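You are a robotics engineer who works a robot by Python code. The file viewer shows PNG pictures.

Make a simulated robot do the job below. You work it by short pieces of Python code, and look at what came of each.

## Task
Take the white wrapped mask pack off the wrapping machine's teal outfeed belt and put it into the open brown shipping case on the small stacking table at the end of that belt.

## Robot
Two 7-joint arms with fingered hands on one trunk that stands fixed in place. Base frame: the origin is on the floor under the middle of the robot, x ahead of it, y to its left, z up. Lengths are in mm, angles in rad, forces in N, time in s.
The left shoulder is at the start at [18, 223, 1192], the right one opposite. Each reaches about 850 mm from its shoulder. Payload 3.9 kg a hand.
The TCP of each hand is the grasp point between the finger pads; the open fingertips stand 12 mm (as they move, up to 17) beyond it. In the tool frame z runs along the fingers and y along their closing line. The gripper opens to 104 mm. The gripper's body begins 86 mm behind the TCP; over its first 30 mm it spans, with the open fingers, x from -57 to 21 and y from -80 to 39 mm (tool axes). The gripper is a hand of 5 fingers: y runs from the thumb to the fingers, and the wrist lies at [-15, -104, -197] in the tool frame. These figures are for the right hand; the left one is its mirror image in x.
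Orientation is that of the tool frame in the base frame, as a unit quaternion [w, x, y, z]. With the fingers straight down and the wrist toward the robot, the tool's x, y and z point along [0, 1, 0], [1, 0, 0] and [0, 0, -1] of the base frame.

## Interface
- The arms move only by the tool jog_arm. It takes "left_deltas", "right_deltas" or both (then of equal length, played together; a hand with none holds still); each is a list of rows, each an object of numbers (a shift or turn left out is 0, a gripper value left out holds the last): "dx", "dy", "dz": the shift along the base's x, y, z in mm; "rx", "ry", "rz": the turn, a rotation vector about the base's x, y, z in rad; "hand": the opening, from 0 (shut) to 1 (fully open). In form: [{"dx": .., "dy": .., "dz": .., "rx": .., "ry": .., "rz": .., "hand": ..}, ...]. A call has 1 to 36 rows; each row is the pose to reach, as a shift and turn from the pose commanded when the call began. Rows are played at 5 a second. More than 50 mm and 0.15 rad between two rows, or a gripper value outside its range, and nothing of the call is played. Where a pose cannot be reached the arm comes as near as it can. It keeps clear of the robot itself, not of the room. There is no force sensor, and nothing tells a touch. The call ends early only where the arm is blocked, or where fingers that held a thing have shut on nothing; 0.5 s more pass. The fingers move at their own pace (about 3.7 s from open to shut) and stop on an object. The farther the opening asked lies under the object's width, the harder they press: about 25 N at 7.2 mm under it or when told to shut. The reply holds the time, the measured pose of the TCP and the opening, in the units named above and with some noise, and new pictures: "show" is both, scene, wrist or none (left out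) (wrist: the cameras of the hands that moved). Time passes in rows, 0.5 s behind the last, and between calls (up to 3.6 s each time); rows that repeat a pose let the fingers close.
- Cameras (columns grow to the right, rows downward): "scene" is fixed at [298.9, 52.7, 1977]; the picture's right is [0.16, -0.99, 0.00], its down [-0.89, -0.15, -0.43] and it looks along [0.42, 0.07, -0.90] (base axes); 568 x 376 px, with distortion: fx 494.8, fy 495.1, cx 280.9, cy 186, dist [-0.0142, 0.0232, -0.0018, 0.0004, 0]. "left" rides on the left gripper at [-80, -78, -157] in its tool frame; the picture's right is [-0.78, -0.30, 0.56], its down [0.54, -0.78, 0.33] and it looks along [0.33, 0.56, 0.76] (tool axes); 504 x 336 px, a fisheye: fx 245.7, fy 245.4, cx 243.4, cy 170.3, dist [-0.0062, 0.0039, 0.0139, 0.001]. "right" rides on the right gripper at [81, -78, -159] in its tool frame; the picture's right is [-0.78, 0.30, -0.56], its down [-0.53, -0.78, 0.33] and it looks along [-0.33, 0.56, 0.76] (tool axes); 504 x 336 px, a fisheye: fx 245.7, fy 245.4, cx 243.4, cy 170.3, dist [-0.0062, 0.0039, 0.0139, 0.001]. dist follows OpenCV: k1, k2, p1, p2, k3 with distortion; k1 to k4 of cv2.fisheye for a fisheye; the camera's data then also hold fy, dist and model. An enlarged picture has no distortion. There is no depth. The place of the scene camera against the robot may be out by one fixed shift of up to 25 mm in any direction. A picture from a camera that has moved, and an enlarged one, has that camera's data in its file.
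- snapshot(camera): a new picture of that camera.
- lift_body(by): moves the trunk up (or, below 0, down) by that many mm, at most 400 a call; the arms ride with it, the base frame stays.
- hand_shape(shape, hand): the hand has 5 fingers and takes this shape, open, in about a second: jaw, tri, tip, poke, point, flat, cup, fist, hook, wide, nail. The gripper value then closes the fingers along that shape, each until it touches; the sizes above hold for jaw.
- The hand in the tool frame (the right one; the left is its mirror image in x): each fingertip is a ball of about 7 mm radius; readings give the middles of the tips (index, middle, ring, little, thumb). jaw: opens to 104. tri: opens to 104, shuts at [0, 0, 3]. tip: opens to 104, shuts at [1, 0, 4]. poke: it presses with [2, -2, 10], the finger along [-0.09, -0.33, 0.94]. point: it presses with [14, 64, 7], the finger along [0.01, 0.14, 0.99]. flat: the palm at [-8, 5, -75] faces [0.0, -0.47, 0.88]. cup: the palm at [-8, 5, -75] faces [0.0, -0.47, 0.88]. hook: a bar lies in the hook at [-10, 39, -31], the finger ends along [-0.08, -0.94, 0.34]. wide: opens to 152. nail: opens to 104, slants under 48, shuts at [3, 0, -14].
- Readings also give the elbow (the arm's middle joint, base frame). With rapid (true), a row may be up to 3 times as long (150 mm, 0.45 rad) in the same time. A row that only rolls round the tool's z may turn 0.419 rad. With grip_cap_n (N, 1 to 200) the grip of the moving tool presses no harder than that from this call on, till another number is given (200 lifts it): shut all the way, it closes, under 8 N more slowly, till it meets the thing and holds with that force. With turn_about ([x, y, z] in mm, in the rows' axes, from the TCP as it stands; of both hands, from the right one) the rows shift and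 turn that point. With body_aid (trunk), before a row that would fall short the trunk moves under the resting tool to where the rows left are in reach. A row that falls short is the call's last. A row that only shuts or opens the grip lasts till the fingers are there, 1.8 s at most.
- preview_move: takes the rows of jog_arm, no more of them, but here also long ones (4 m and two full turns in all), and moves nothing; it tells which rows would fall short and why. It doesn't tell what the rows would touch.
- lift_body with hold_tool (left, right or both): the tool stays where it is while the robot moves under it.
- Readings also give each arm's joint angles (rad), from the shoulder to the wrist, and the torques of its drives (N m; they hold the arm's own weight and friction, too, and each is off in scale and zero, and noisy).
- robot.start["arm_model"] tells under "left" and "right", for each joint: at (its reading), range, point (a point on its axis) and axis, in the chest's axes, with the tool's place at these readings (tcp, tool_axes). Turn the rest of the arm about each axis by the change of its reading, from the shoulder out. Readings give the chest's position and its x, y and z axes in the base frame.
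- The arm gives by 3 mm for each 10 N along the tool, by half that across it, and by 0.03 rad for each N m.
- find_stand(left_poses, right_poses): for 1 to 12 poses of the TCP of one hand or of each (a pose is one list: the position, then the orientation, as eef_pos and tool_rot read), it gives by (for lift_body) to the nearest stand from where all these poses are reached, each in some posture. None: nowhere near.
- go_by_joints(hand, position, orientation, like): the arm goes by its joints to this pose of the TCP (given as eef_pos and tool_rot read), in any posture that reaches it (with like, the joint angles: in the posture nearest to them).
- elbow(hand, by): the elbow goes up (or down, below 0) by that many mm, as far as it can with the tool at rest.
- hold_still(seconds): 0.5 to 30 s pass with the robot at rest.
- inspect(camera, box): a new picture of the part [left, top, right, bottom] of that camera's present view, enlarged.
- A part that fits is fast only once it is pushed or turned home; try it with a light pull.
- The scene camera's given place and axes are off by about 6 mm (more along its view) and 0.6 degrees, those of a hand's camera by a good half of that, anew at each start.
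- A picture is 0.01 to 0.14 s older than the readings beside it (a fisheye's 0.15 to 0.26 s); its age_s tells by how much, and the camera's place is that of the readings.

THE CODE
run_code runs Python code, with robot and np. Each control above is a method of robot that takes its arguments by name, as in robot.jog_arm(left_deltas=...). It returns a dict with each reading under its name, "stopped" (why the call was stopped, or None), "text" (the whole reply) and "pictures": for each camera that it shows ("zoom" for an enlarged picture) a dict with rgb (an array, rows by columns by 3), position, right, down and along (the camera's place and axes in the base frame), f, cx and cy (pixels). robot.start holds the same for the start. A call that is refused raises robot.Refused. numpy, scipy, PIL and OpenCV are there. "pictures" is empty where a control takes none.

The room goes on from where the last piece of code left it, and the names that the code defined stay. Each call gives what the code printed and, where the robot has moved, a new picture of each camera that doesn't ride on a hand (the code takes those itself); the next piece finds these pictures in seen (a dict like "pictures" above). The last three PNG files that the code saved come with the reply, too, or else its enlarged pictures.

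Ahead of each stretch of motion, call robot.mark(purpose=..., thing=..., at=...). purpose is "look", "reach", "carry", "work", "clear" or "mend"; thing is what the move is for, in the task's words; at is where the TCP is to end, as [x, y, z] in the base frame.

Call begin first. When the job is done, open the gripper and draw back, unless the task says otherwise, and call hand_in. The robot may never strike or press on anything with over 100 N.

Request:
begin()

```text
The code runs in /workdir/runs/start0.
t: 0.0
left_eef_pos: [435.5, 275.1, 1409.7]
left_tool_rot: [-0.001, 0.707, 0.707, -0.001]
left_opening: 103.5
left_shape: jaw
left_fingertips: [[-5.6, 57.9, 3.1], [10.5, 59.4, 4.0], [28.4, 60.2, -0.3], [41.9, 56.5, -19.3], [-1.1, -59.6, 3.0]]
left_joint angles: [2.281, 0.714, -1.147, 1.309, 1.477, -2.011, 0.583]
left_joint torques: [12.2, -4.11, 2.77, -0.31, -0.48, 0.7, -0.11]
left_elbow: [212.3, 425.8, 1363.5]
right_eef_pos: [420.1, -126.0, 1383.5]
right_tool_rot: [0.001, 0.707, 0.707, 0.0]
right_opening: 103.6
right_shape: jaw
right_fingertips: [[5.9, 57.5, 3.4], [-11.1, 59.0, 4.9], [-28.2, 58.9, 0.1], [-43.1, 57.3, -19.2], [-0.2, -58.7, 2.1]]
right_joint angles: [2.335, 0.508, -1.283, 1.464, -1.524, 1.908, -2.164]
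right_joint torques: [13.38, -2.41, 4.51, -2.81, -0.63, -0.61, -0.02]
right_elbow: [231.3, -366.6, 1393.0]
trunk travel left (down, up): [-307.0, 85.0]
chest position: [-19.6, 0.1, 1191.8]
chest axes: [[0.9996, 0.0, -0.0284], [0.0, 1.0, -0.0006], [0.0284, 0.0006, 0.9996]]
at 0 s; pictures: scene
```

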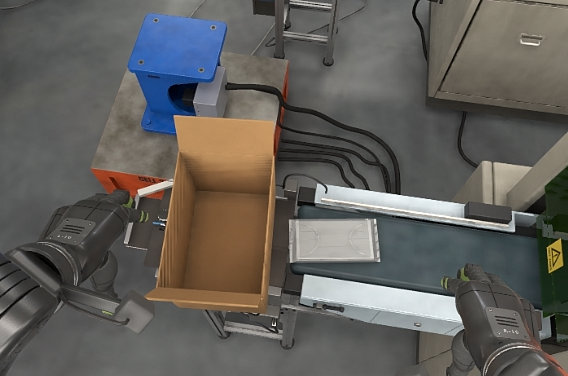

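```python
from PIL import Image
import json
print({k:(v if k not in('pictures',) else None) for k,v in robot.start.items()})
def save(p,name,scale=1):
    im=Image.fromarray(np.asarray(p['rgb']).astype(np.uint8))
    if scale!=1: im=im.resize((int(im.width*scale),int(im.height*scale)),Image.LANCZOS)
    im.save(name)
def info(p): return {k:(np.round(v,4).tolist() if not isinstance(v,str) else v) for k,v in p.items() if k!='rgb'}
S0=robot.snapshot(camera='scene')['pictures']['scene']
L0=robot.snapshot(camera='left')['pictures']['left']
R0=robot.snapshot(camera='right')['pictures']['right']
for p,n in((S0,'s0'),(L0,'l0'),(R0,'r0')):
    save(p,n+'.png',2); print(info(p))
```

```text
{'stopped': None, 'text': 't: 0.0\nleft_eef_pos: [435.5, 275.1, 1409.7]\nleft_tool_rot: [-0.001, 0.707, 0.707, -0.001]\nleft_opening: 103.5\nleft_shape: jaw\nleft_fingertips: [[-5.6, 57.9, 3.1], [10.5, 59.4, 4.0], [28.4, 60.2, -0.3], [41.9, 56.5, -19.3], [-1.1, -59.6, 3.0]]\nleft_joint angles: [2.281, 0.714, -1.147, 1.309, 1.477, -2.011, 0.583]\nleft_joint torques: [12.2, -4.11, 2.77, -0.31, -0.48, 0.7, -0.11]\nleft_elbow: [212.3, 425.8, 1363.5]\nright_eef_pos: [420.1, -126.0, 1383.5]\nright_tool_rot: [0.001, 0.707, 0.707, 0.0]\nright_opening: 103.6\nright_shape: jaw\nright_fingertips: [[5.9, 57.5, 3.4], [-11.1, 59.0, 4.9], [-28.2, 58.9, 0.1], [-43.1, 57.3, -19.2], [-0.2, -58.7, 2.1]]\nright_joint angles: [2.335, 0.508, -1.283, 1.464, -1.524, 1.908, -2.164]\nright_joint torques: [13.38, -2.41, 4.51, -2.81, -0.63, -0.61, -0.02]\nright_elbow: [231.3, -366.6, 1393.0]\ntrunk travel left (down, up): [-307.0, 85.0]\nchest position: [-19.6, 0.1, 1191.8]\nchest axes: [[0.9996, 0.0, -0.0284], [0.0, 1.0, -0.0006], [0.0284, 0.0006, 0.9996]]', 't': 0.0, 'left_eef_pos': [435.5, 275.1, 1409.7], 'left_tool_rot':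 [-0.001, 0.707, 0.707, -0.001], 'left_opening': 103.5, 'left_shape': 'jaw', 'left_fingertips': [[-5.6, 57.9, 3.1], [10.5, 59.4, 4.0], [28.4, 60.2, -0.3], [41.9, 56.5, -19.3], [-1.1, -59.6, 3.0]], 'left_joint angles': [2.281, 0.714, -1.147, 1.309, 1.477, -2.011, 0.583], 'left_joint torques': [12.2, -4.11, 2.77, -0.31, -0.48, 0.7, -0.11], 'left_elbow': [212.3, 425.8, 1363.5], 'right_eef_pos': [420.1, -126.0, 1383.5], 'right_tool_rot': [0.001, 0.707, 0.707, 0.0], 'right_opening': 103.6, 'right_shape': 'jaw', 'right_fingertips': [[5.9, 57.5, 3.4], [-11.1, 59.0, 4.9], [-28.2, 58.9, 0.1], [-43.1, 57.3, -19.2], [-0.2, -58.7, 2.1]], 'right_joint angles': [2.335, 0.508, -1.283, 1.464, -1.524, 1.908, -2.164], 'right_joint torques': [13.38, -2.41, 4.51, -2.81, -0.63, -0.61, -0.02], 'right_elbow': [231.3, -366.6, 1393.0], 'trunk travel left (down, up)': [-307.0, 85.0], 'chest position': [-19.6, 0.1, 1191.8], 'chest axes': [[0.9996, 0.0, -0.0284], [0.0, 1.0, -0.0006], [0.0284, 0.0006, 0.9996]], 'pictures': None, 'arm_model': {'left': {'at': [2.28027, 0.71384, -1.14668, 1.30952, 1.47725, -2.0101, 0.58259], 'range': [[-1.15192, 2.96706], [-0.40143, 2.56563], [-2.56563, 2.56563], [0.03491, 2.51327], [-2.86234, 2.86234], [-2.00713, 2.00713], [-3.00197, 3.00197]], 'point': [[38.9, 152.8, 0.7], [38.9, 222.3, 0.7], [95.2, 286.7, 49.2], [230.3, 423.0, 176.3], [271.9, 391.1, 260.1], [338.9, 289.0, 425.5], [373.3, 289.0, 382.5]], 'axis': [[0.0, -1.0, -0.0006], [-0.6521, -0.0005, 0.7581], [-0.573, -0.6545, -0.4933], [0.7986, -0.3107, -0.5154], [-0.3258, 0.4967, -0.8044], [-0.4291, -0.8359, -0.3423], [-0.6239, 0.0003, 0.7815]], 'slides': [False, False, False, False, False, False, False], 'tcp': [448.9, 273.9, 231.3], 'tool_axes': [[-0.001, 1.0, -0.0011], [0.9996, 0.001, 0.0279], [0.0279, -0.0011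, -0.9996]]}, 'right': {'at': [2.33543, 0.50737, -1.28352, 1.46433, -1.52315, 1.90782, -2.16421], 'range': [[-1.15192, 2.96706], [-0.40143, 2.56563], [-2.56563, 2.56563], [0.03491, 2.51327], [-2.86234, 2.86234], [-2.00713, 2.00713], [-3.00197, 3.00197]], 'point': [[38.9, -154.3, 0.5], [38.9, -223.8, 0.5], [100.8, -271.5, 60.0], [248.2, -366.3, 209.3], [280.3, -302.1, 277.2], [322.7, -141.4, 398.3], [357.0, -141.4, 355.4]], 'axis': [[0.0, -1.0, -0.0006], [0.6929, 0.0004, -0.7211], [0.6302, -0.4862, 0.6053], [-0.7637, -0.248, 0.596], [0.2058, 0.7815, 0.589], [-0.6475, 0.56, -0.5168], [0.6244, 0.0012, -0.7811]], 'slides': [False, False, False, False, False, False, False], 'tcp': [432.7, -126.1, 204.2], 'tool_axes': [[0.0001, 1.0, 0.0016], [0.9996, -0.0001, 0.0286], [0.0286, 0.0015, -0.9996]]}}}
{'position': [298.9, 52.7, 1977.0], 'right': [0.1624, -0.9867, 0.0], 'down': [-0.8923, -0.1468, -0.4269], 'along': [0.4212, 0.0693, -0.9043], 'f': 494.8, 'cx': 280.9, 'cy': 186.0, 'fy': 495.1, 'dist': [-0.0142, 0.0232, -0.0018, 0.0004, 0.0], 'model': 'radial', 'age_s': 0.107}
{'position': [358.6, 194.7, 1567.7], 'right': [-0.2965, -0.7781, -0.5537], 'down': [-0.778, 0.5331, -0.3325], 'along': [0.5539, 0.3322, -0.7634], 'f': 245.7, 'cx': 243.4, 'cy': 170.3, 'fy': 245.4, 'dist': [-0.0062, 0.0039, 0.0139, 0.001], 'model': 'fisheye', 'age_s': 0.189}
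{'position': [340.4, -44.3, 1543.1], 'right': [0.2959, -0.7767, 0.556], 'down': [-0.7767, -0.5344, -0.3334], 'along': [0.5561, -0.3332, -0.7614], 'f': 245.7, 'cx': 243.4, 'cy': 170.3, 'fy': 245.4, 'dist': [-0.0062, 0.0039, 0.0139, 0.001], 'model': 'fisheye', 'age_s': 0.165}
at 0 s; pictures: s0.png, l0.png, r0.png
```

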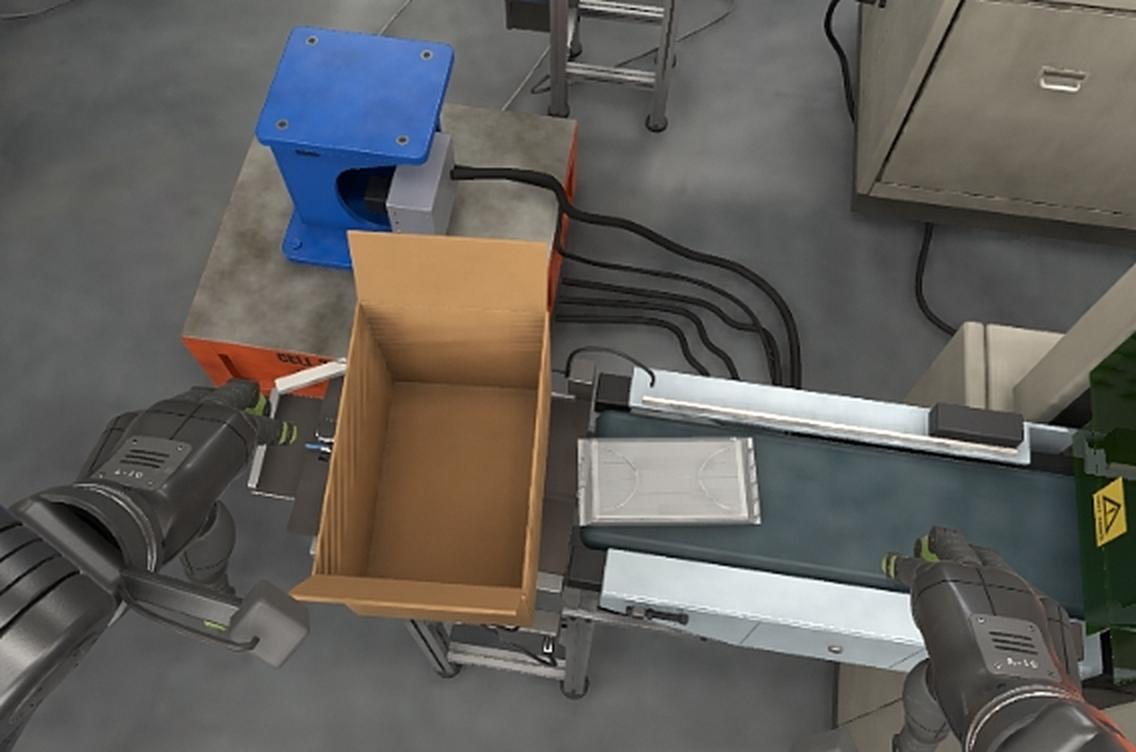

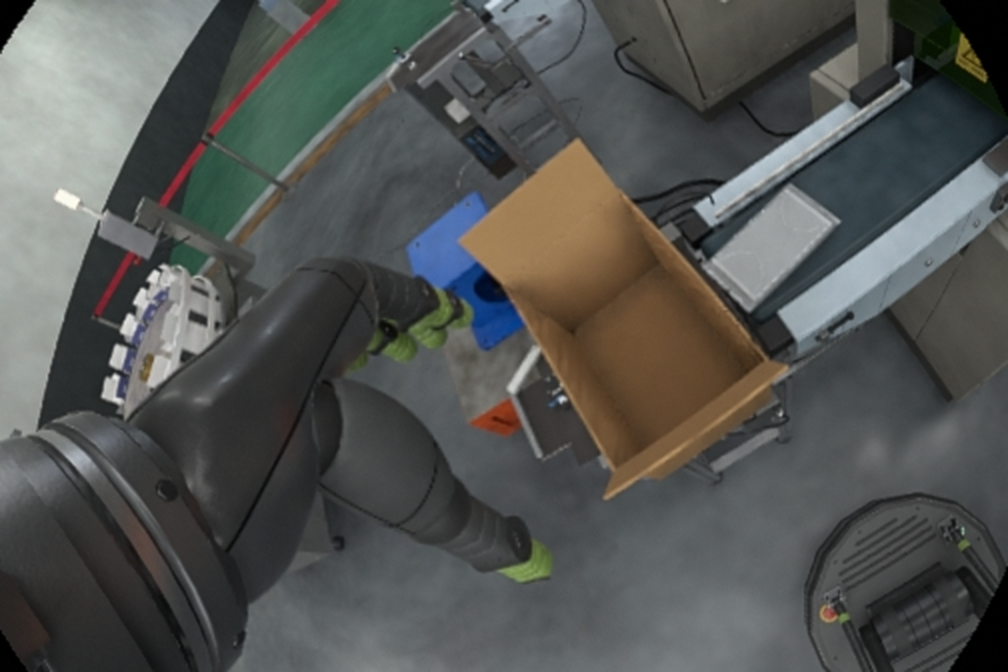

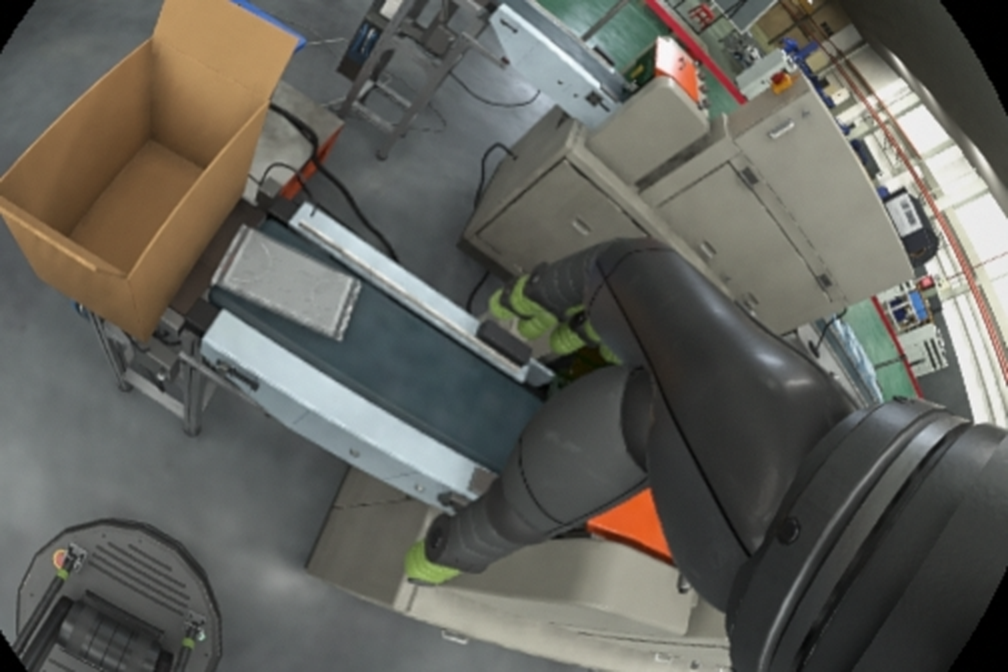

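```python
ZS=robot.inspect(camera='scene',box=[270,190,400,290])['pictures']['zoom']
ZL=robot.inspect(camera='left',box=[335,80,435,170])['pictures']['zoom']
ZR=robot.inspect(camera='right',box=[90,100,200,185])['pictures']['zoom']
for p,n in((ZS,'zs'),(ZL,'zl'),(ZR,'zr')):
    save(p,n+'.png',1); print(info(p),p['rgb'].shape)
```

```text
{'position': [298.9, 52.7, 1977.0], 'right': [0.1624, -0.9867, 0.0], 'down': [-0.8923, -0.1468, -0.4269], 'along': [0.4212, 0.0693, -0.9043], 'f': 1858.6, 'cx': 80.3, 'cy': -15.1, 'age_s': 0.107} (377, 568, 3)
{'position': [358.6, 194.7, 1567.7], 'right': [-0.2965, -0.7781, -0.5537], 'down': [-0.778, 0.5331, -0.3325], 'along': [0.5539, 0.3322, -0.7634], 'f': 766.6, 'cx': -300.3, 'cy': 442.0, 'age_s': 0.189} (504, 504, 3)
{'position': [340.4, -44.3, 1543.1], 'right': [0.2959, -0.7767, 0.556], 'down': [-0.7767, -0.5344, -0.3334], 'along': [0.5561, -0.3332, -0.7614], 'f': 888.3, 'cx': 662.4, 'cy': 373.2, 'age_s': 0.165} (504, 504, 3)
at 0 s; pictures: zs.png, zl.png, zr.png
```

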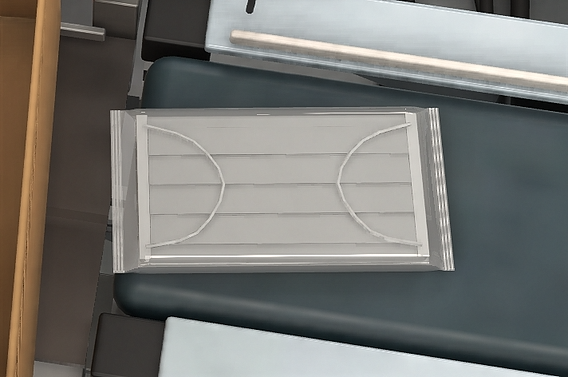

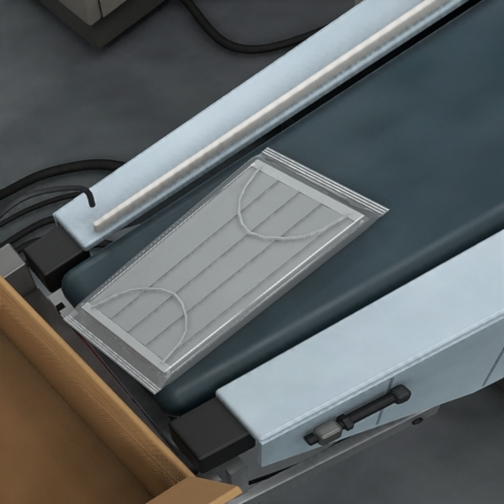

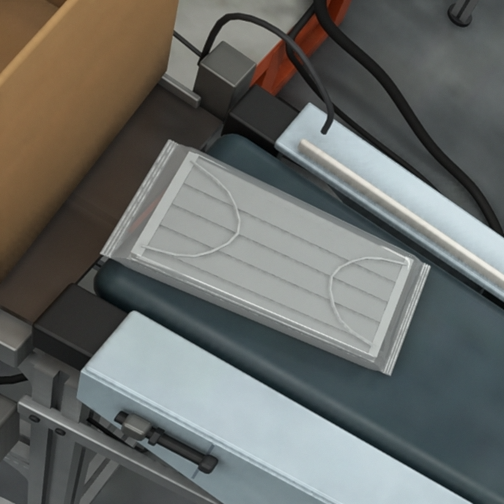

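```python
import cv2
def ray(p,u,v):
    f=p['f'];fy=p.get('fy',f)
    K=np.array([[f,0,p['cx']],[0,fy,p['cy']],[0,0,1.]])
    pt=np.array([[[u,v]]],float)
    m=p.get('model')
    if m=='fisheye': n=cv2.fisheye.undistortPoints(pt,K,np.array(p['dist'],float).reshape(4,1))[0,0]
    elif m=='radial': n=cv2.undistortPoints(pt,K,np.array(p['dist'],float))[0,0]
    else: n=np.array([(u-p['cx'])/f,(v-p['cy'])/fy])
    d=n[0]*np.array(p['right'])+n[1]*np.array(p['down'])+np.array(p['along'])
    return np.array(p['position'],float),d/np.linalg.norm(d)
def proj(p,X):
    X=np.atleast_2d(np.array(X,float))-np.array(p['position'])
    c=np.stack([X@np.array(p['right']),X@np.array(p['down']),X@np.array(p['along'])],1)
    f=p['f'];fy=p.get('fy',f)
    K=np.array([[f,0,p['cx']],[0,fy,p['cy']],[0,0,1.]])
    m=p.get('model')
    if m=='fisheye': return cv2.fisheye.projectPoints(c.reshape(-1,1,3),np.zeros(3),np.zeros(3),K,np.array(p['dist'],float))[0].reshape(-1,2)
    return cv2.projectPoints(c,np.zeros(3),np.zeros(3),K,np.array(p.get('dist',[0,0,0,0,0]),float) if m else None)[0].reshape(-1,2)
def tri(*obs):
    A=np.zeros((3,3));b=np.zeros(3);rs=[]
    for p,u,v in obs:
        o,d=ray(p,u,v);M=np.eye(3)-np.outer(d,d);A+=M;b+=M@o;rs.append((o,M))
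    X=np.linalg.solve(A,b)
    return np.round(X,1),[round(float(np.linalg.norm(M@(X-o))),1) for o,M in rs]
def onz(p,u,v,z):
    o,d=ray(p,u,v);return np.round(o+d*(z-o[2])/d[2],1)
C={'FL':((111,110),(64,319),(168,140)),'FR':((438,108),(268,148),(431,265)),'NR':((454,270),(389,210),(390,375)),'NL':((113,273),(155,394),(101,254))}
for k,(a,b,c) in C.items():
    print(k,tri((ZS,*a),(ZL,*b),(ZR,*c)),tri((ZL,*b),(ZR,*c)))
BS=robot.inspect(camera='scene',box=[120,100,320,330])['pictures']['zoom']
BL=robot.inspect(camera='left',box=[220,60,410,260])['pictures']['zoom']
BR=robot.inspect(camera='right',box=[0,0,170,180])['pictures']['zoom']
for p,n in((BS,'bs'),(BL,'bl'),(BR,'br')):
    save(p,n+'.png',2); print(info(p),p['rgb'].shape)
```

```text
FL (array([717.1, 107.4, 915.9]), [6.9, 5.2, 2.7]) (array([725.3, 110.8, 905.9]), [0.8, 0.8])
FR (array([755.5, -92.5, 908.9]), [7.1, 4.6, 4.3]) (array([764.8, -92.9, 899.2]), [1.9, 1.9])
NR (array([ 655.9, -111.5,  902. ]), [6.8, 3.8, 3.2]) (array([ 660.9, -110.7,  897.6]), [0.5, 0.5])
NL (array([618. ,  90.2, 910.2]), [7.2, 4.8, 2.9]) (array([623.8,  93.3, 902.6]), [0.4, 0.4])
{'position': [298.9, 52.7, 1977.0], 'right': [0.1624, -0.9867, 0.0], 'down': [-0.8923, -0.1468, -0.4269], 'along': [0.4212, 0.0693, -0.9043], 'f': 808.7, 'cx': 383.8, 'cy': 140.3, 'age_s': 0.107} (377, 568, 3)
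{'position': [358.6, 194.7, 1567.7], 'right': [-0.2965, -0.7781, -0.5537], 'down': [-0.778, 0.5331, -0.3325], 'along': [0.5539, 0.3322, -0.7634], 'f': 483.4, 'cx': 64.1, 'cy': 281.6, 'age_s': 0.189} (504, 504, 3)
{'position': [340.4, -44.3, 1543.1], 'right': [0.2959, -0.7767, 0.556], 'down': [-0.7767, -0.5344, -0.3334], 'along': [0.5561, -0.3332, -0.7614], 'f': 228.7, 'cx': 490.2, 'cy': 490.2, 'age_s': 0.165} (504, 504, 3)
at 0 s; pictures: bs.png, bl.png, br.png
```

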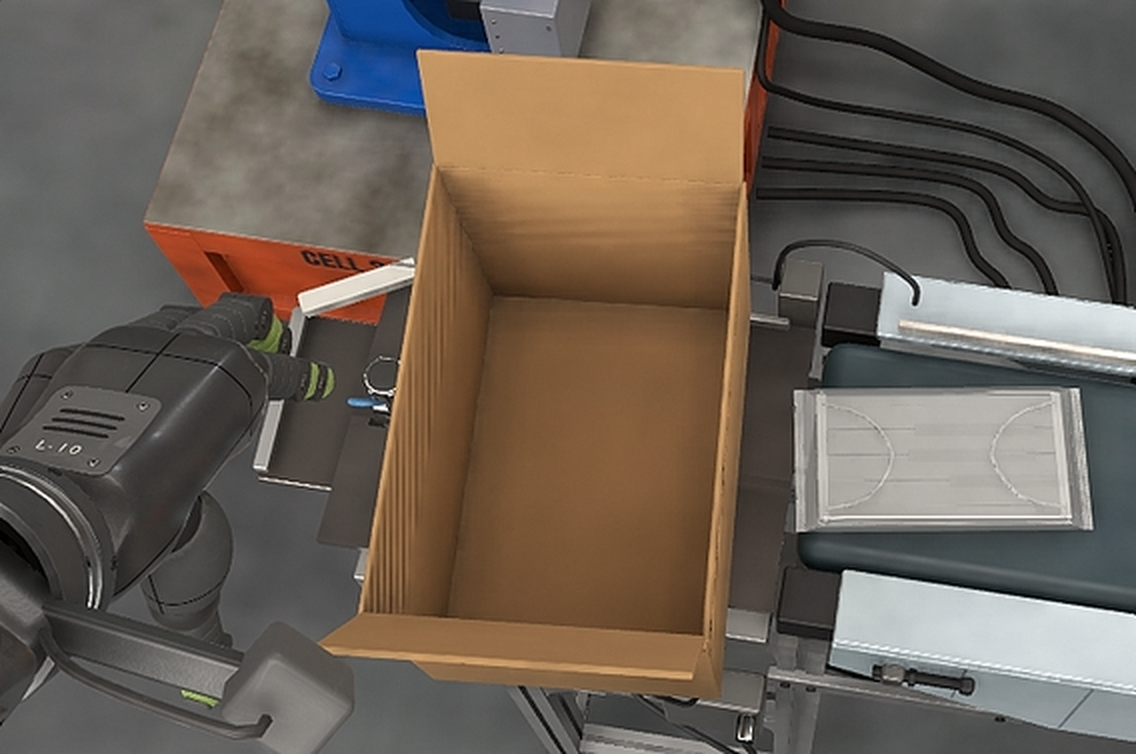

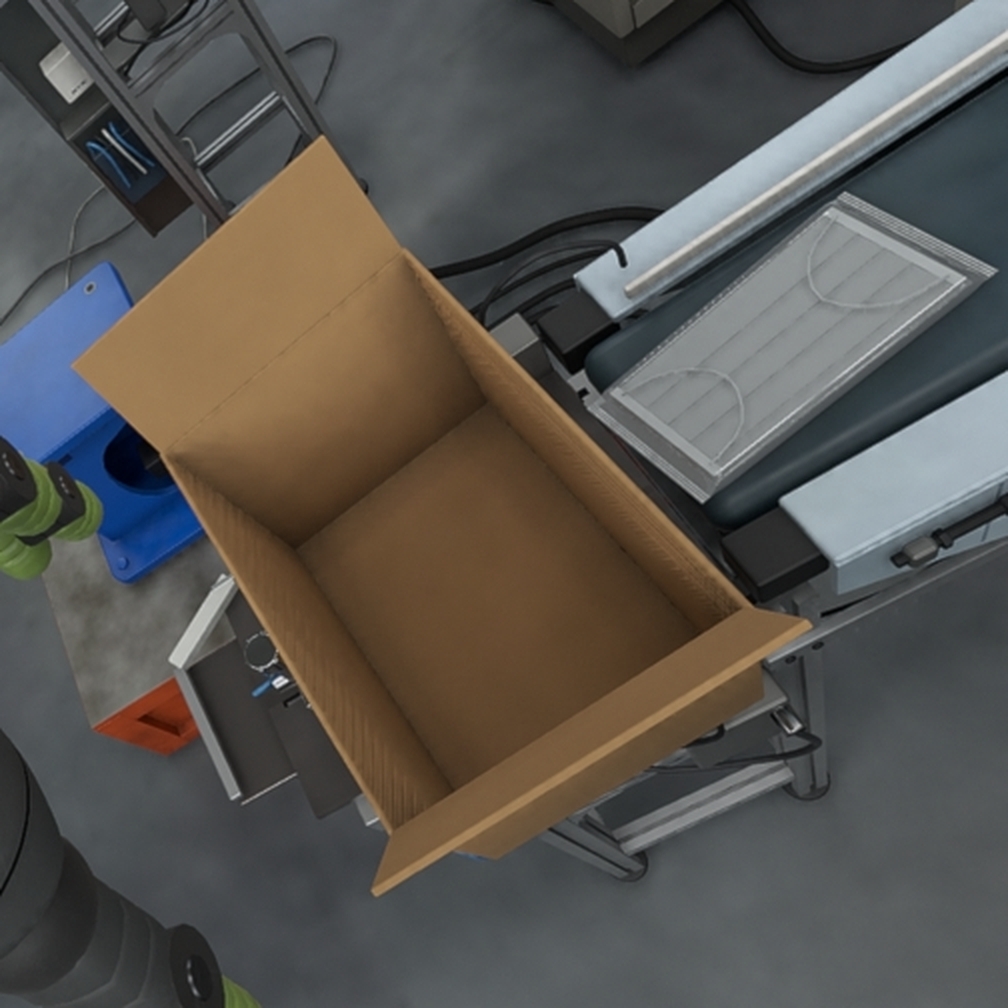

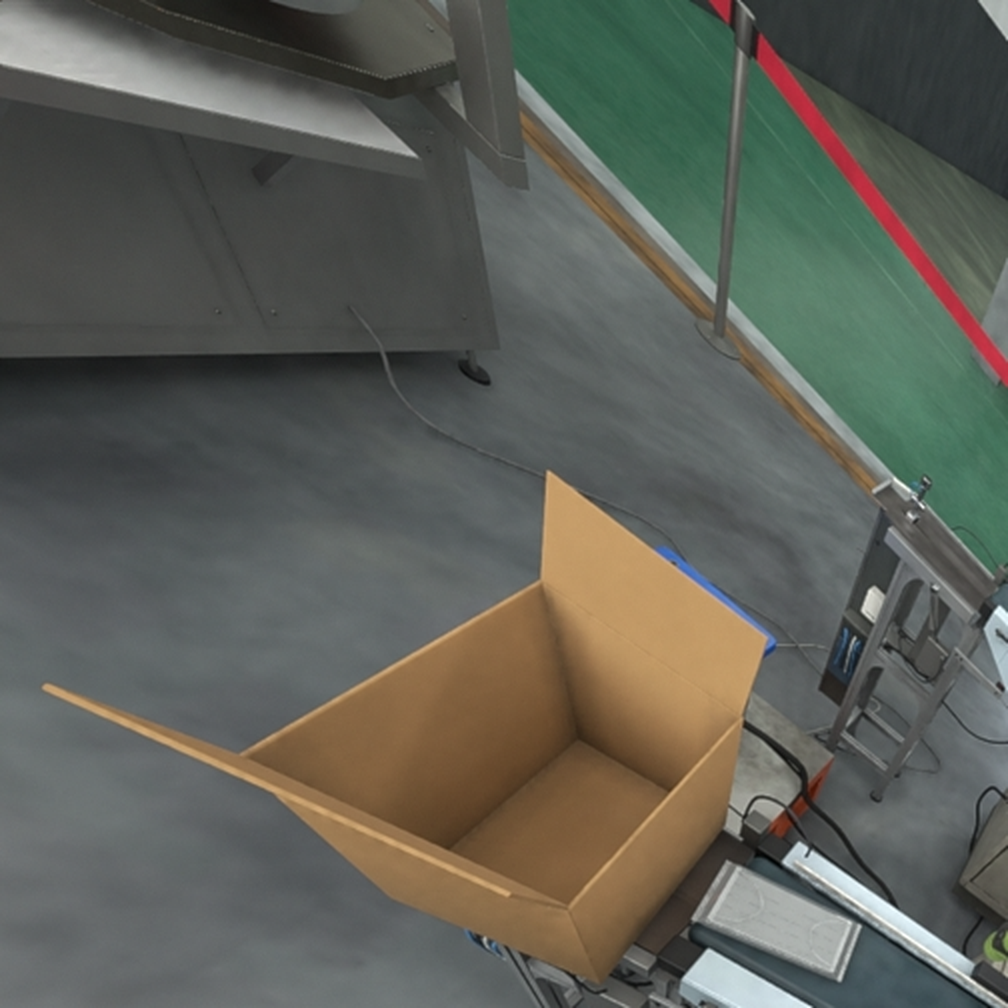

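```python
h=lambda t:((t[0]+.5)/2-.5,(t[1]+.5)/2-.5)
B={'flapFL':((418,50),(73,365),(549,470)),'flapFR':((742,70),(323,135),(769,636)),'rimFL':((436,166),(163,454),(542,581)),'rimFR':((745,183),(403,249),(742,718)),
'rimNL':((361,612),(391,832),(241,754)),'rimNR':((710,637),(752,607),(569,908)),'flapNL':((321,648),(374,893),(44,687)),'flapNR':((697,675),(811,625),(510,894)),'floorFL':((493,295),(297,548),(579,738)),'botNR':((720,697),(763,700),(598,985))}
for k,(a,b,c) in B.items():
    print(k,tri((BS,*h(a)),(BL,*h(b)),(BR,*h(c))),tri((BL,*h(b)),(BR,*h(c))))
Z1=robot.inspect(camera='right',box=[135,120,195,180])['pictures']['zoom']
Z2=robot.inspect(camera='right',box=[95,105,150,160])['pictures']['zoom']
Z3=robot.inspect(camera='left',box=[345,110,400,165])['pictures']['zoom']
for p,n in((Z1,'z1'),(Z2,'z2'),(Z3,'z3')):
    save(p,n+'.png',2); print(info(p),p['rgb'].shape)
```

```text
flapFL (array([ 781.1,  342.8, 1186.9]), [5.1, 6.2, 3.4]) (array([ 793. ,  352.4, 1177.7]), [3.1, 3.1])
flapFR (array([ 803.1,  156. , 1183.9]), [6.5, 6.7, 4.7]) (array([ 817.7,  161.2, 1174.3]), [3.4, 3.4])
rimFL (array([ 751.9,  340. , 1104.6]), [5.4, 6.3, 3.4]) (array([ 765.8,  351. , 1090.9]), [2.4, 2.4])
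rimFR (array([ 777.3,  152.1, 1096.1]), [7.5, 6.6, 2.7]) (array([ 789.9,  157.6, 1085.2]), [1.4, 1.4])
rimNL (array([ 479.3,  316.4, 1089.2]), [6.6, 6.2, 1.5]) (array([ 484.4,  325.9, 1077.2]), [0.2, 0.2])
rimNR (array([ 498.8,  126.4, 1076.8]), [8.6, 5.6, 3.3]) (array([ 501.4,  131.3, 1072.9]), [0.2, 0.2])
flapNL (array([ 440.2,  309.8, 1170.4]), [8.0, 8.2, 0.5]) (array([ 444.1,  322.5, 1156.9]), [0.8, 0.8])
flapNR (array([ 461. ,  124.6, 1156.1]), [9.4, 6.0, 3.7]) (array([ 462.9,  130.1, 1153. ]), [0.1, 0.1])
floorFL (array([761.2, 336.6, 899.3]), [5.2, 5.2, 4.2]) (array([774.7, 345.7, 881.6]), [2.2, 2.2])
botNR (array([508.6, 127.5, 853.8]), [7.8, 4.8, 3.1]) (array([510.8, 131.7, 849.9]), [0.5, 0.5])
{'position': [340.4, -44.3, 1543.1], 'right': [0.2959, -0.7767, 0.556], 'down': [-0.7767, -0.5344, -0.3334], 'along': [0.5561, -0.3332, -0.7614], 'f': 1796.4, 'cx': 862.8, 'cy': 414.5, 'age_s': 0.165} (504, 504, 3)
{'position': [340.4, -44.3, 1543.1], 'right': [0.2959, -0.7767, 0.556], 'down': [-0.7767, -0.5344, -0.3334], 'along': [0.5561, -0.3332, -0.7614], 'f': 1621.9, 'cx': 1153.0, 'cy': 541.8, 'age_s': 0.165} (504, 504, 3)
{'position': [358.6, 194.7, 1567.7], 'right': [-0.2965, -0.7781, -0.5537], 'down': [-0.778, 0.5331, -0.3325], 'along': [0.5539, 0.3322, -0.7634], 'f': 1571.9, 'cx': -690.7, 'cy': 500.1, 'age_s': 0.189} (504, 504, 3)
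at 0 s; pictures: z1.png, z2.png, z3.png
```

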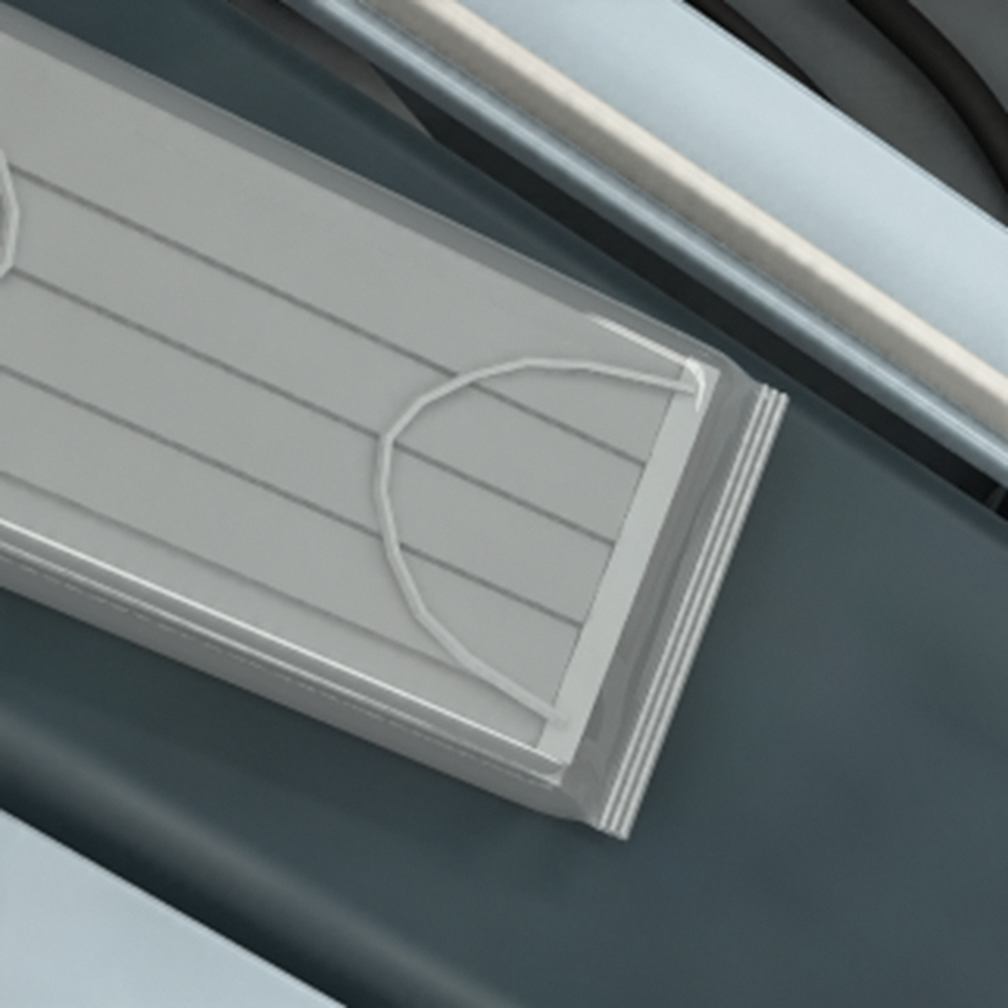

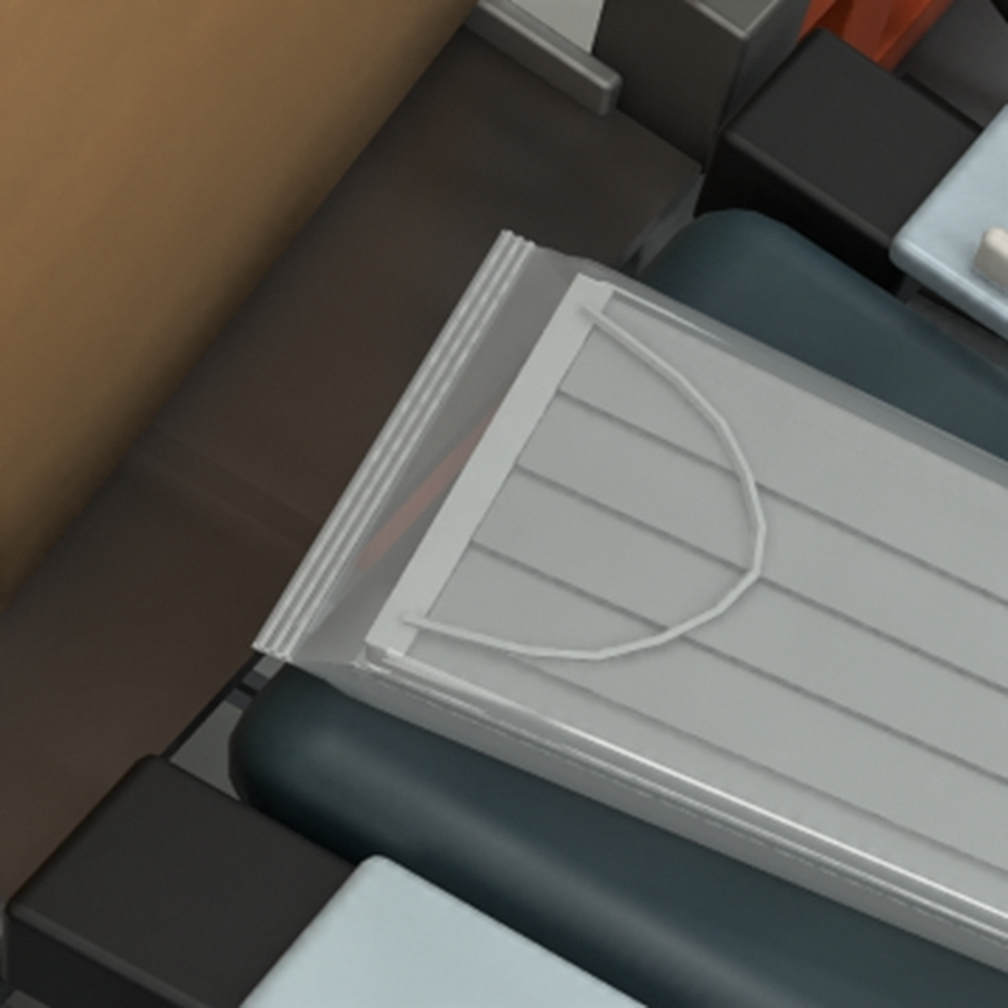

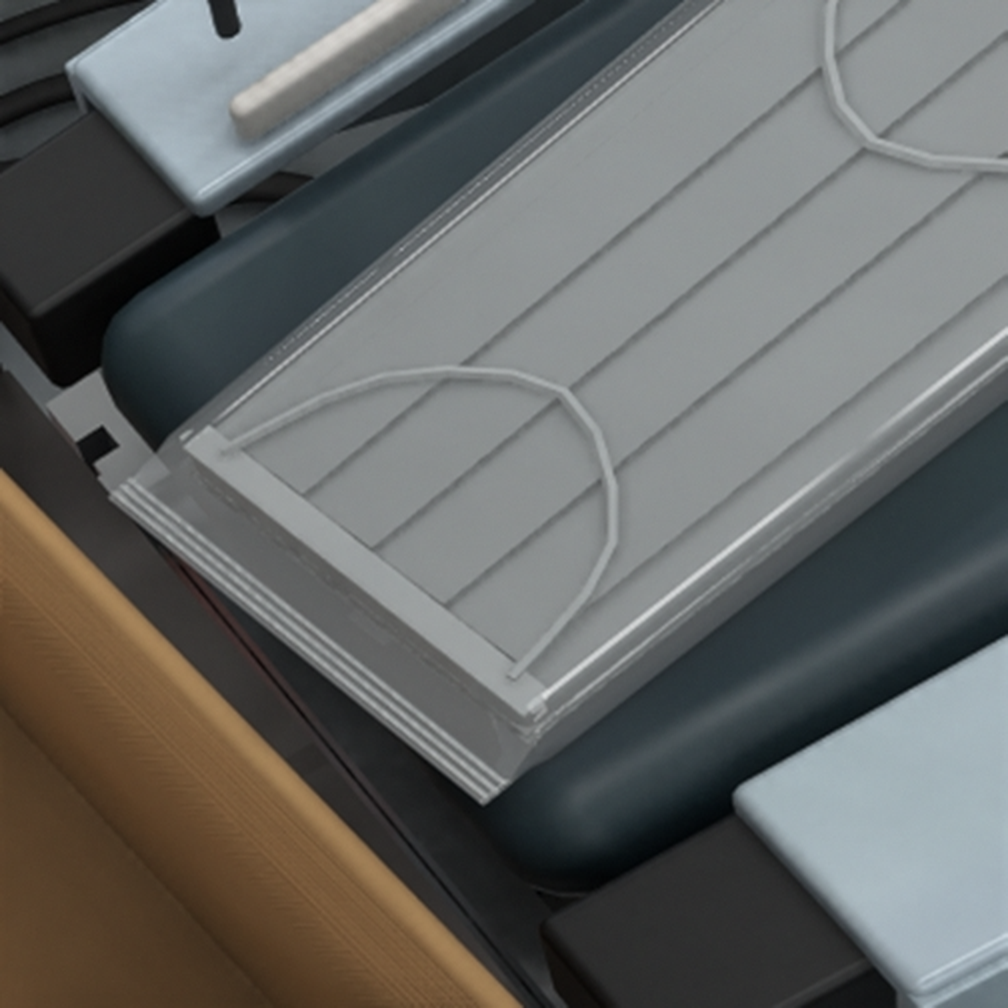

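```python
from scipy.optimize import least_squares
from scipy.spatial.transform import Rotation as Rot
obs=[]
for k,(a,b,c) in C.items():
    obs+= [('p'+k,'S',ZS,a),('p'+k,'L',ZL,b),('p'+k,'R',ZR,c)]
for k,(a,b,c) in B.items():
    obs+= [(k,'S',BS,h(a)),(k,'L',BL,h(b)),(k,'R',BR,h(c))]
obs+=[('floorFR','S',BS,h((728,308))),('floorFR','L',BL,h((490,402)))][1:]*0
# mask top features
obs+=[('m1','R',Z2,h((560,390))),('m1','L',Z3,h((303,494))),('m1','S',ZS,(148,154)),
('m3','R',Z2,h((470,541))),('m3','L',Z3,h((449,608))),('m3','S',ZS,(150,214)),
('gN','R',Z2,h((370,856))),('gN','L',Z3,h((735,792))),('gN','S',ZS,(167,317)),
('gF','R',Z2,h((893,243))),('gF','L',Z3,h((198,200))),('gF','S',ZS,(206,46)),
]
names=sorted({o[0] for o in obs})
X0={n:tri(*[(o[2],*o[3]) for o in obs if o[0]==n])[0] for n in names}
cams=['S','L','R']
def unpack(x):
    cp={c:x[6*i:6*i+6] for i,c in enumerate(cams)}
    P={n:x[18+3*i:21+3*i] for i,n in enumerate(names)}
    return cp,P
rays=[(o[0],o[1],*ray(o[2],*o[3]),o[2]['f']) for o in obs]
def res(x):
    cp,P=unpack(x);r=[]
    for n,c,o,d,f in rays:
        o2=o+cp[c][:3];d2=Rot.from_rotvec(cp[c][3:]).apply(d)
        v=P[n]-o2;v/=np.linalg.norm(v)
        r+=list(np.cross(v,d2)/max(1.0/f,0.0008))
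    for c in cams:
        r+=list(cp[c][:3]/(14 if c=='S' else 3));r+=list(cp[c][3:]/(0.008 if c=='S' else 0.005))
    def same(ns,s):
        z=np.array([P[n][2] for n in ns]);return list((z-z.mean())/s)
    r+=same(['pFL','pFR','pNL','pNR'],1)+same(['rimFL','rimFR','rimNL','rimNR'],1)+same(['flapFL','flapFR'],1)+same(['flapNL','flapNR'],1)+same(['m1','m3'],.5)
    r+=list((P['botNR'][:2]-P['rimNR'][:2])/3)+list((P['floorFL'][:2]-P['rimFL'][:2])/3)
    return np.array(r)
x0=np.concatenate([np.zeros(18)]+[X0[n] for n in names])
s=least_squares(res,x0,x_scale='jac');cp,P=unpack(s.x)
print(2*s.cost,len(s.fun))
cov=np.linalg.inv(s.jac.T@s.jac);sd=np.sqrt(np.diag(cov))
for c in cams:print(c,np.round(cp[c],4))
for i,n in enumerate(names):print(n,np.round(P[n],1),np.round(sd[18+3*i:21+3*i],1))
def quat(R): q=Rot.from_matrix(R).as_quat();return [float(q[3]),*map(float,q[:3])]
def mat(q): return Rot.from_quat([q[1],q[2],q[3],q[0]]).as_matrix()
Rd=np.array([[0,1,0],[1,0,0],[0,0,-1.]]).T
def Rt(yaw,tx=0,ty=0): return Rot.from_euler('z',yaw,degrees=True).as_matrix()@Rd@Rot.from_euler('XY',[tx,ty],degrees=True).as_matrix()
g=[690,-5,905]+quat(Rt(11))
for hand in('left','right'):
    print(hand,'grasp',robot.find_stand(**{hand+'_poses':[g]})['text'])
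    for yaw in(96,-84):
        for tx in (0,-25):
            R=Rt(yaw,tx)
            print(hand,yaw,tx,np.round(R@[0,-104,-197]),robot.find_stand(**{hand+'_poses':[[630,240,910]+quat(R)]})['text'])
```

```text
48.18381448475998 198
S [-3.81930e+00  1.68954e+01  1.13386e+01 -5.70000e-03 -3.20000e-03
 -5.70000e-03]
L [-7.6940e-01 -2.1646e+00  3.4923e+00  2.0000e-03  5.5000e-03  2.1000e-03]
R [ 9.4480e-01  1.3888e+00 -4.0130e+00  1.1000e-03  4.6000e-03 -3.0000e-04]
botNR [504.5 130.6 864. ] [ 4.5  3.3 16. ]
flapFL [ 796.4  356.  1170.6] [9.2 6.  8.3]
flapFR [ 814.6  161.9 1171. ] [9.4 3.4 8.3]
flapNL [ 443.1  322.3 1154.3] [3.2 5.1 8.1]
flapNR [ 460.5  128.3 1154.2] [3.3 2.8 8. ]
floorFL [773.1 349.7 874.1] [ 9.1  6.4 14.7]
gF [778.3  58.2 895.7] [ 9.3  3.3 14.1]
gN [598.   58.1 899.5] [ 5.7  3.1 13.5]
m1 [693.   83.5 914.5] [ 7.4  3.1 13.2]
m3 [654.8  77.2 914.6] [ 6.7  3.1 13.2]
pFL [720.6 111.1 906.6] [ 8.   3.3 13.6]
pFR [755.4 -90.2 906.6] [ 8.8  4.6 13.6]
pNL [618.   93.6 906.6] [ 6.2  3.1 13.6]
pNR [ 652.3 -107.5  906.6] [ 6.8  4.8 13.6]
rimFL [ 770.3  355.  1078.7] [8.7 6.1 9.8]
rimFR [ 789.9  157.4 1078.8] [9.  3.4 9.8]
rimNL [ 480.9  326.  1078.4] [3.8 5.4 9.8]
rimNR [ 498.1  130.1 1078.1] [3.9 2.9 9.8]
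left grasp by: -200.0
left 96 0 [  11. -103.  197.] by: -200.0
left 96 -25 [  19. -177.  135.] by: -200.0
left -84 0 [-11. 103. 197.] by: -200.0
left -84 -25 [-19. 177. 135.] by: -300.0
right grasp by: -200.0
right 96 0 [  11. -103.  197.] by: None
right 96 -25 [  19. -177.  135.] by: None
right -84 0 [-11. 103. 197.] by: None
right -84 -25 [-19. 177. 135.] by: None
at 0 s; pictures: scene
```

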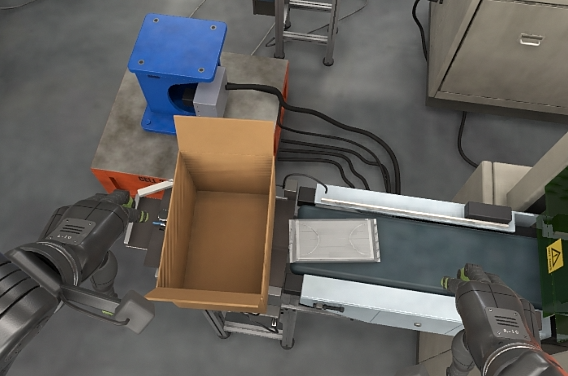

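```python
import time
AM=robot.start['arm_model']
def fk(hand,q):
    m=AM[hand];R=np.eye(3);t=np.zeros(3);pts=[];Rs=[]
    for i in range(7):
        p=np.array(m['point'][i]);a=np.array(m['axis'][i]);a=a/np.linalg.norm(a)
        pts.append(R@p+t)
        Ri=cv2.Rodrigues(a*(q[i]-m['at'][i]))[0]
        t=R@(p-Ri@p)+t;R=R@Ri;Rs.append(R@a)
    return R@np.array(m['tcp'])+t,R@np.array(m['tool_axes']).T,np.array(pts),np.array(Rs)
def chest(r): return np.array(r['chest position']),np.array(r['chest axes']).T
cpos,cR=chest(robot.start)
for hand in('left','right'):
    p,R,pts,ax=fk(hand,robot.start[hand+'_joint angles'])
    print(hand,np.round(cpos+cR@p,1));print(np.round(cpos+pts@cR.T));print('in tool',np.round((pts-p)@R),np.round(ax@R,2))
    for e in(0.035,0.2,0.4,0.6):
        q=np.array(AM[hand]['at']);q[3]=e;pts=fk(hand,q)[2];print(e,np.linalg.norm(pts[5]-pts[1]))
t0=time.time()
for z in(905,1000,1100,1200):
    print(z,[(x,robot.find_stand(left_poses=[[x,223,z]+quat(Rt(0))]).get('by')) for x in range(660,960,25)])
print(time.time()-t0)
```

```text
left [ 435.5  274.4 1410.3]
[[  19.  153. 1191.]
 [  19.  222. 1191.]
 [  77.  287. 1238.]
 [ 215.  423. 1361.]
 [ 259.  391. 1444.]
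 [ 331.  290. 1608.]
 [ 364.  290. 1564.]]
in tool [[-120. -416.  220.]
 [ -51. -416.  219.]
 [  14. -358.  172.]
 [ 149. -220.   49.]
 [ 117. -176.  -34.]
 [  15. -105. -197.]
 [  15.  -71. -153.]] [[-1.   -0.    0.  ]
 [ 0.   -0.63 -0.78]
 [-0.65 -0.59  0.48]
 [-0.31  0.78  0.54]
 [ 0.5  -0.35  0.79]
 [-0.83 -0.44  0.33]
 [ 0.   -0.6  -0.8 ]]
0.035 630.6564118859934
0.2 630.8999865098381
0.4 625.4527999659293
0.6 613.7666467434047
right [ 418.9 -126.2 1383.8]
[[  19. -154. 1191.]
 [  19. -224. 1191.]
 [  83. -271. 1249.]
 [ 234. -366. 1394.]
 [ 269. -302. 1461.]
 [ 314. -141. 1581.]
 [ 348. -141. 1537.]]
in tool [[ -29. -400.  192.]
 [ -98. -400.  192.]
 [-146. -336.  134.]
 [-240. -184.  -11.]
 [-176. -150.  -78.]
 [ -15. -104. -197.]
 [ -15.  -71. -153.]] [[-1.    0.   -0.  ]
 [-0.    0.67  0.74]
 [-0.48  0.65 -0.59]
 [-0.25 -0.75 -0.62]
 [ 0.78  0.22 -0.58]
 [ 0.56 -0.66  0.5 ]
 [ 0.    0.6   0.8 ]]
0.035 630.5958555556679
0.2 630.8418062024042
0.4 625.3979844750074
0.6 613.7156940670519
905 [(660, -200.0), (685, -200.0), (710, -200.0), (735, -200.0), (760, -300.0), (785, -300.0), (810, None), (835, None), (860, None), (885, None), (910, None), (935, None)]
1000 [(660, -100.0), (685, -200.0), (710, -200.0), (735, -200.0), (760, None), (785, None), (810, None), (835, None), (860, None), (885, None), (910, None), (935, None)]
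1100 [(660, 0.0), (685, 0.0), (710, 0.0), (735, None), (760, None), (785, None), (810, None), (835, None), (860, None), (885, None), (910, None), (935, None)]
1200 [(660, 0.0), (685, 0.0), (710, None), (735, None), (760, None), (785, None), (810, None), (835, None), (860, None), (885, None), (910, None), (935, None)]
5.6210596561431885
at 0 s; pictures: scene
```

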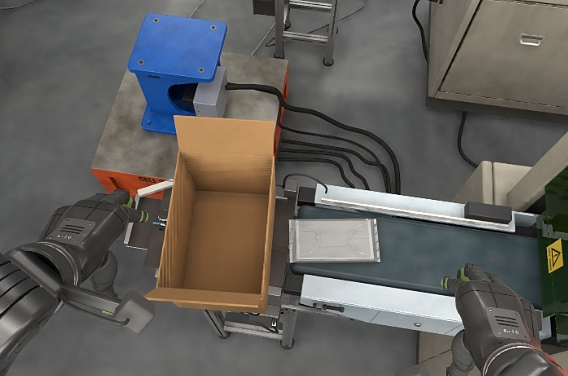

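```python
def row(p0,R0,p,R,hand=None):
    d=np.array(p,float)-np.array(p0,float);rv=Rot.from_matrix(R@R0.T).as_rotvec()
    r=dict(dx=float(d[0]),dy=float(d[1]),dz=float(d[2]),rx=float(rv[0]),ry=float(rv[1]),rz=float(rv[2]))
    if hand is not None:r['hand']=float(hand)
    return r
pL=np.array(robot.start['left_eef_pos']);RL=mat(robot.start['left_tool_rot'])
pR=np.array(robot.start['right_eef_pos']);RR=mat(robot.start['right_tool_rot'])
print(robot.preview_move(left_deltas=[row(pL,RL,[660,223,1200],Rt(0)),row(pL,RL,[660,223,1000],Rt(0)),row(pL,RL,[660,223,905],Rt(0))])['text'])
r=robot.preview_move(left_deltas=[row(pL,RL,[640,0,1200],Rt(10)),row(pL,RL,[686,0,1000],Rt(10)),row(pL,RL,[686,0,905],Rt(10))]);print(r)
print(robot.preview_move(right_deltas=[row(pR,RR,[640,0,1200],Rt(10)),row(pR,RR,[686,0,1000],Rt(10)),row(pR,RR,[686,0,905],Rt(10))])['text'])
```

```text
every row is in reach
left fingertips at the last pose, as now bent (base frame): [[717.0, 217.0, 903.0], [718.0, 234.0, 902.0], [719.0, 251.0, 906.0], [716.0, 266.0, 925.0], [600.0, 223.0, 904.0]]
{'stopped': None, 'text': 'every row is in reach\nleft fingertips at the last pose, as now bent (base frame): [[743.0, 4.0, 903.0], [741.0, 21.0, 902.0], [739.0, 38.0, 906.0], [733.0, 52.0, 925.0], [627.0, -11.0, 904.0]]', 'every row is in reach': '', 'left fingertips at the last pose, as now bent (base frame)': [[743.0, 4.0, 903.0], [741.0, 21.0, 902.0], [739.0, 38.0, 906.0], [733.0, 52.0, 925.0], [627.0, -11.0, 904.0]], 'pictures': {}}
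every row is in reach
right fingertips at the last pose, as now bent (base frame): [[739.0, 17.0, 902.0], [743.0, 0.0, 901.0], [746.0, -17.0, 905.0], [747.0, -32.0, 924.0], [625.0, -10.0, 904.0]]
at 0 s; pictures: scene
```

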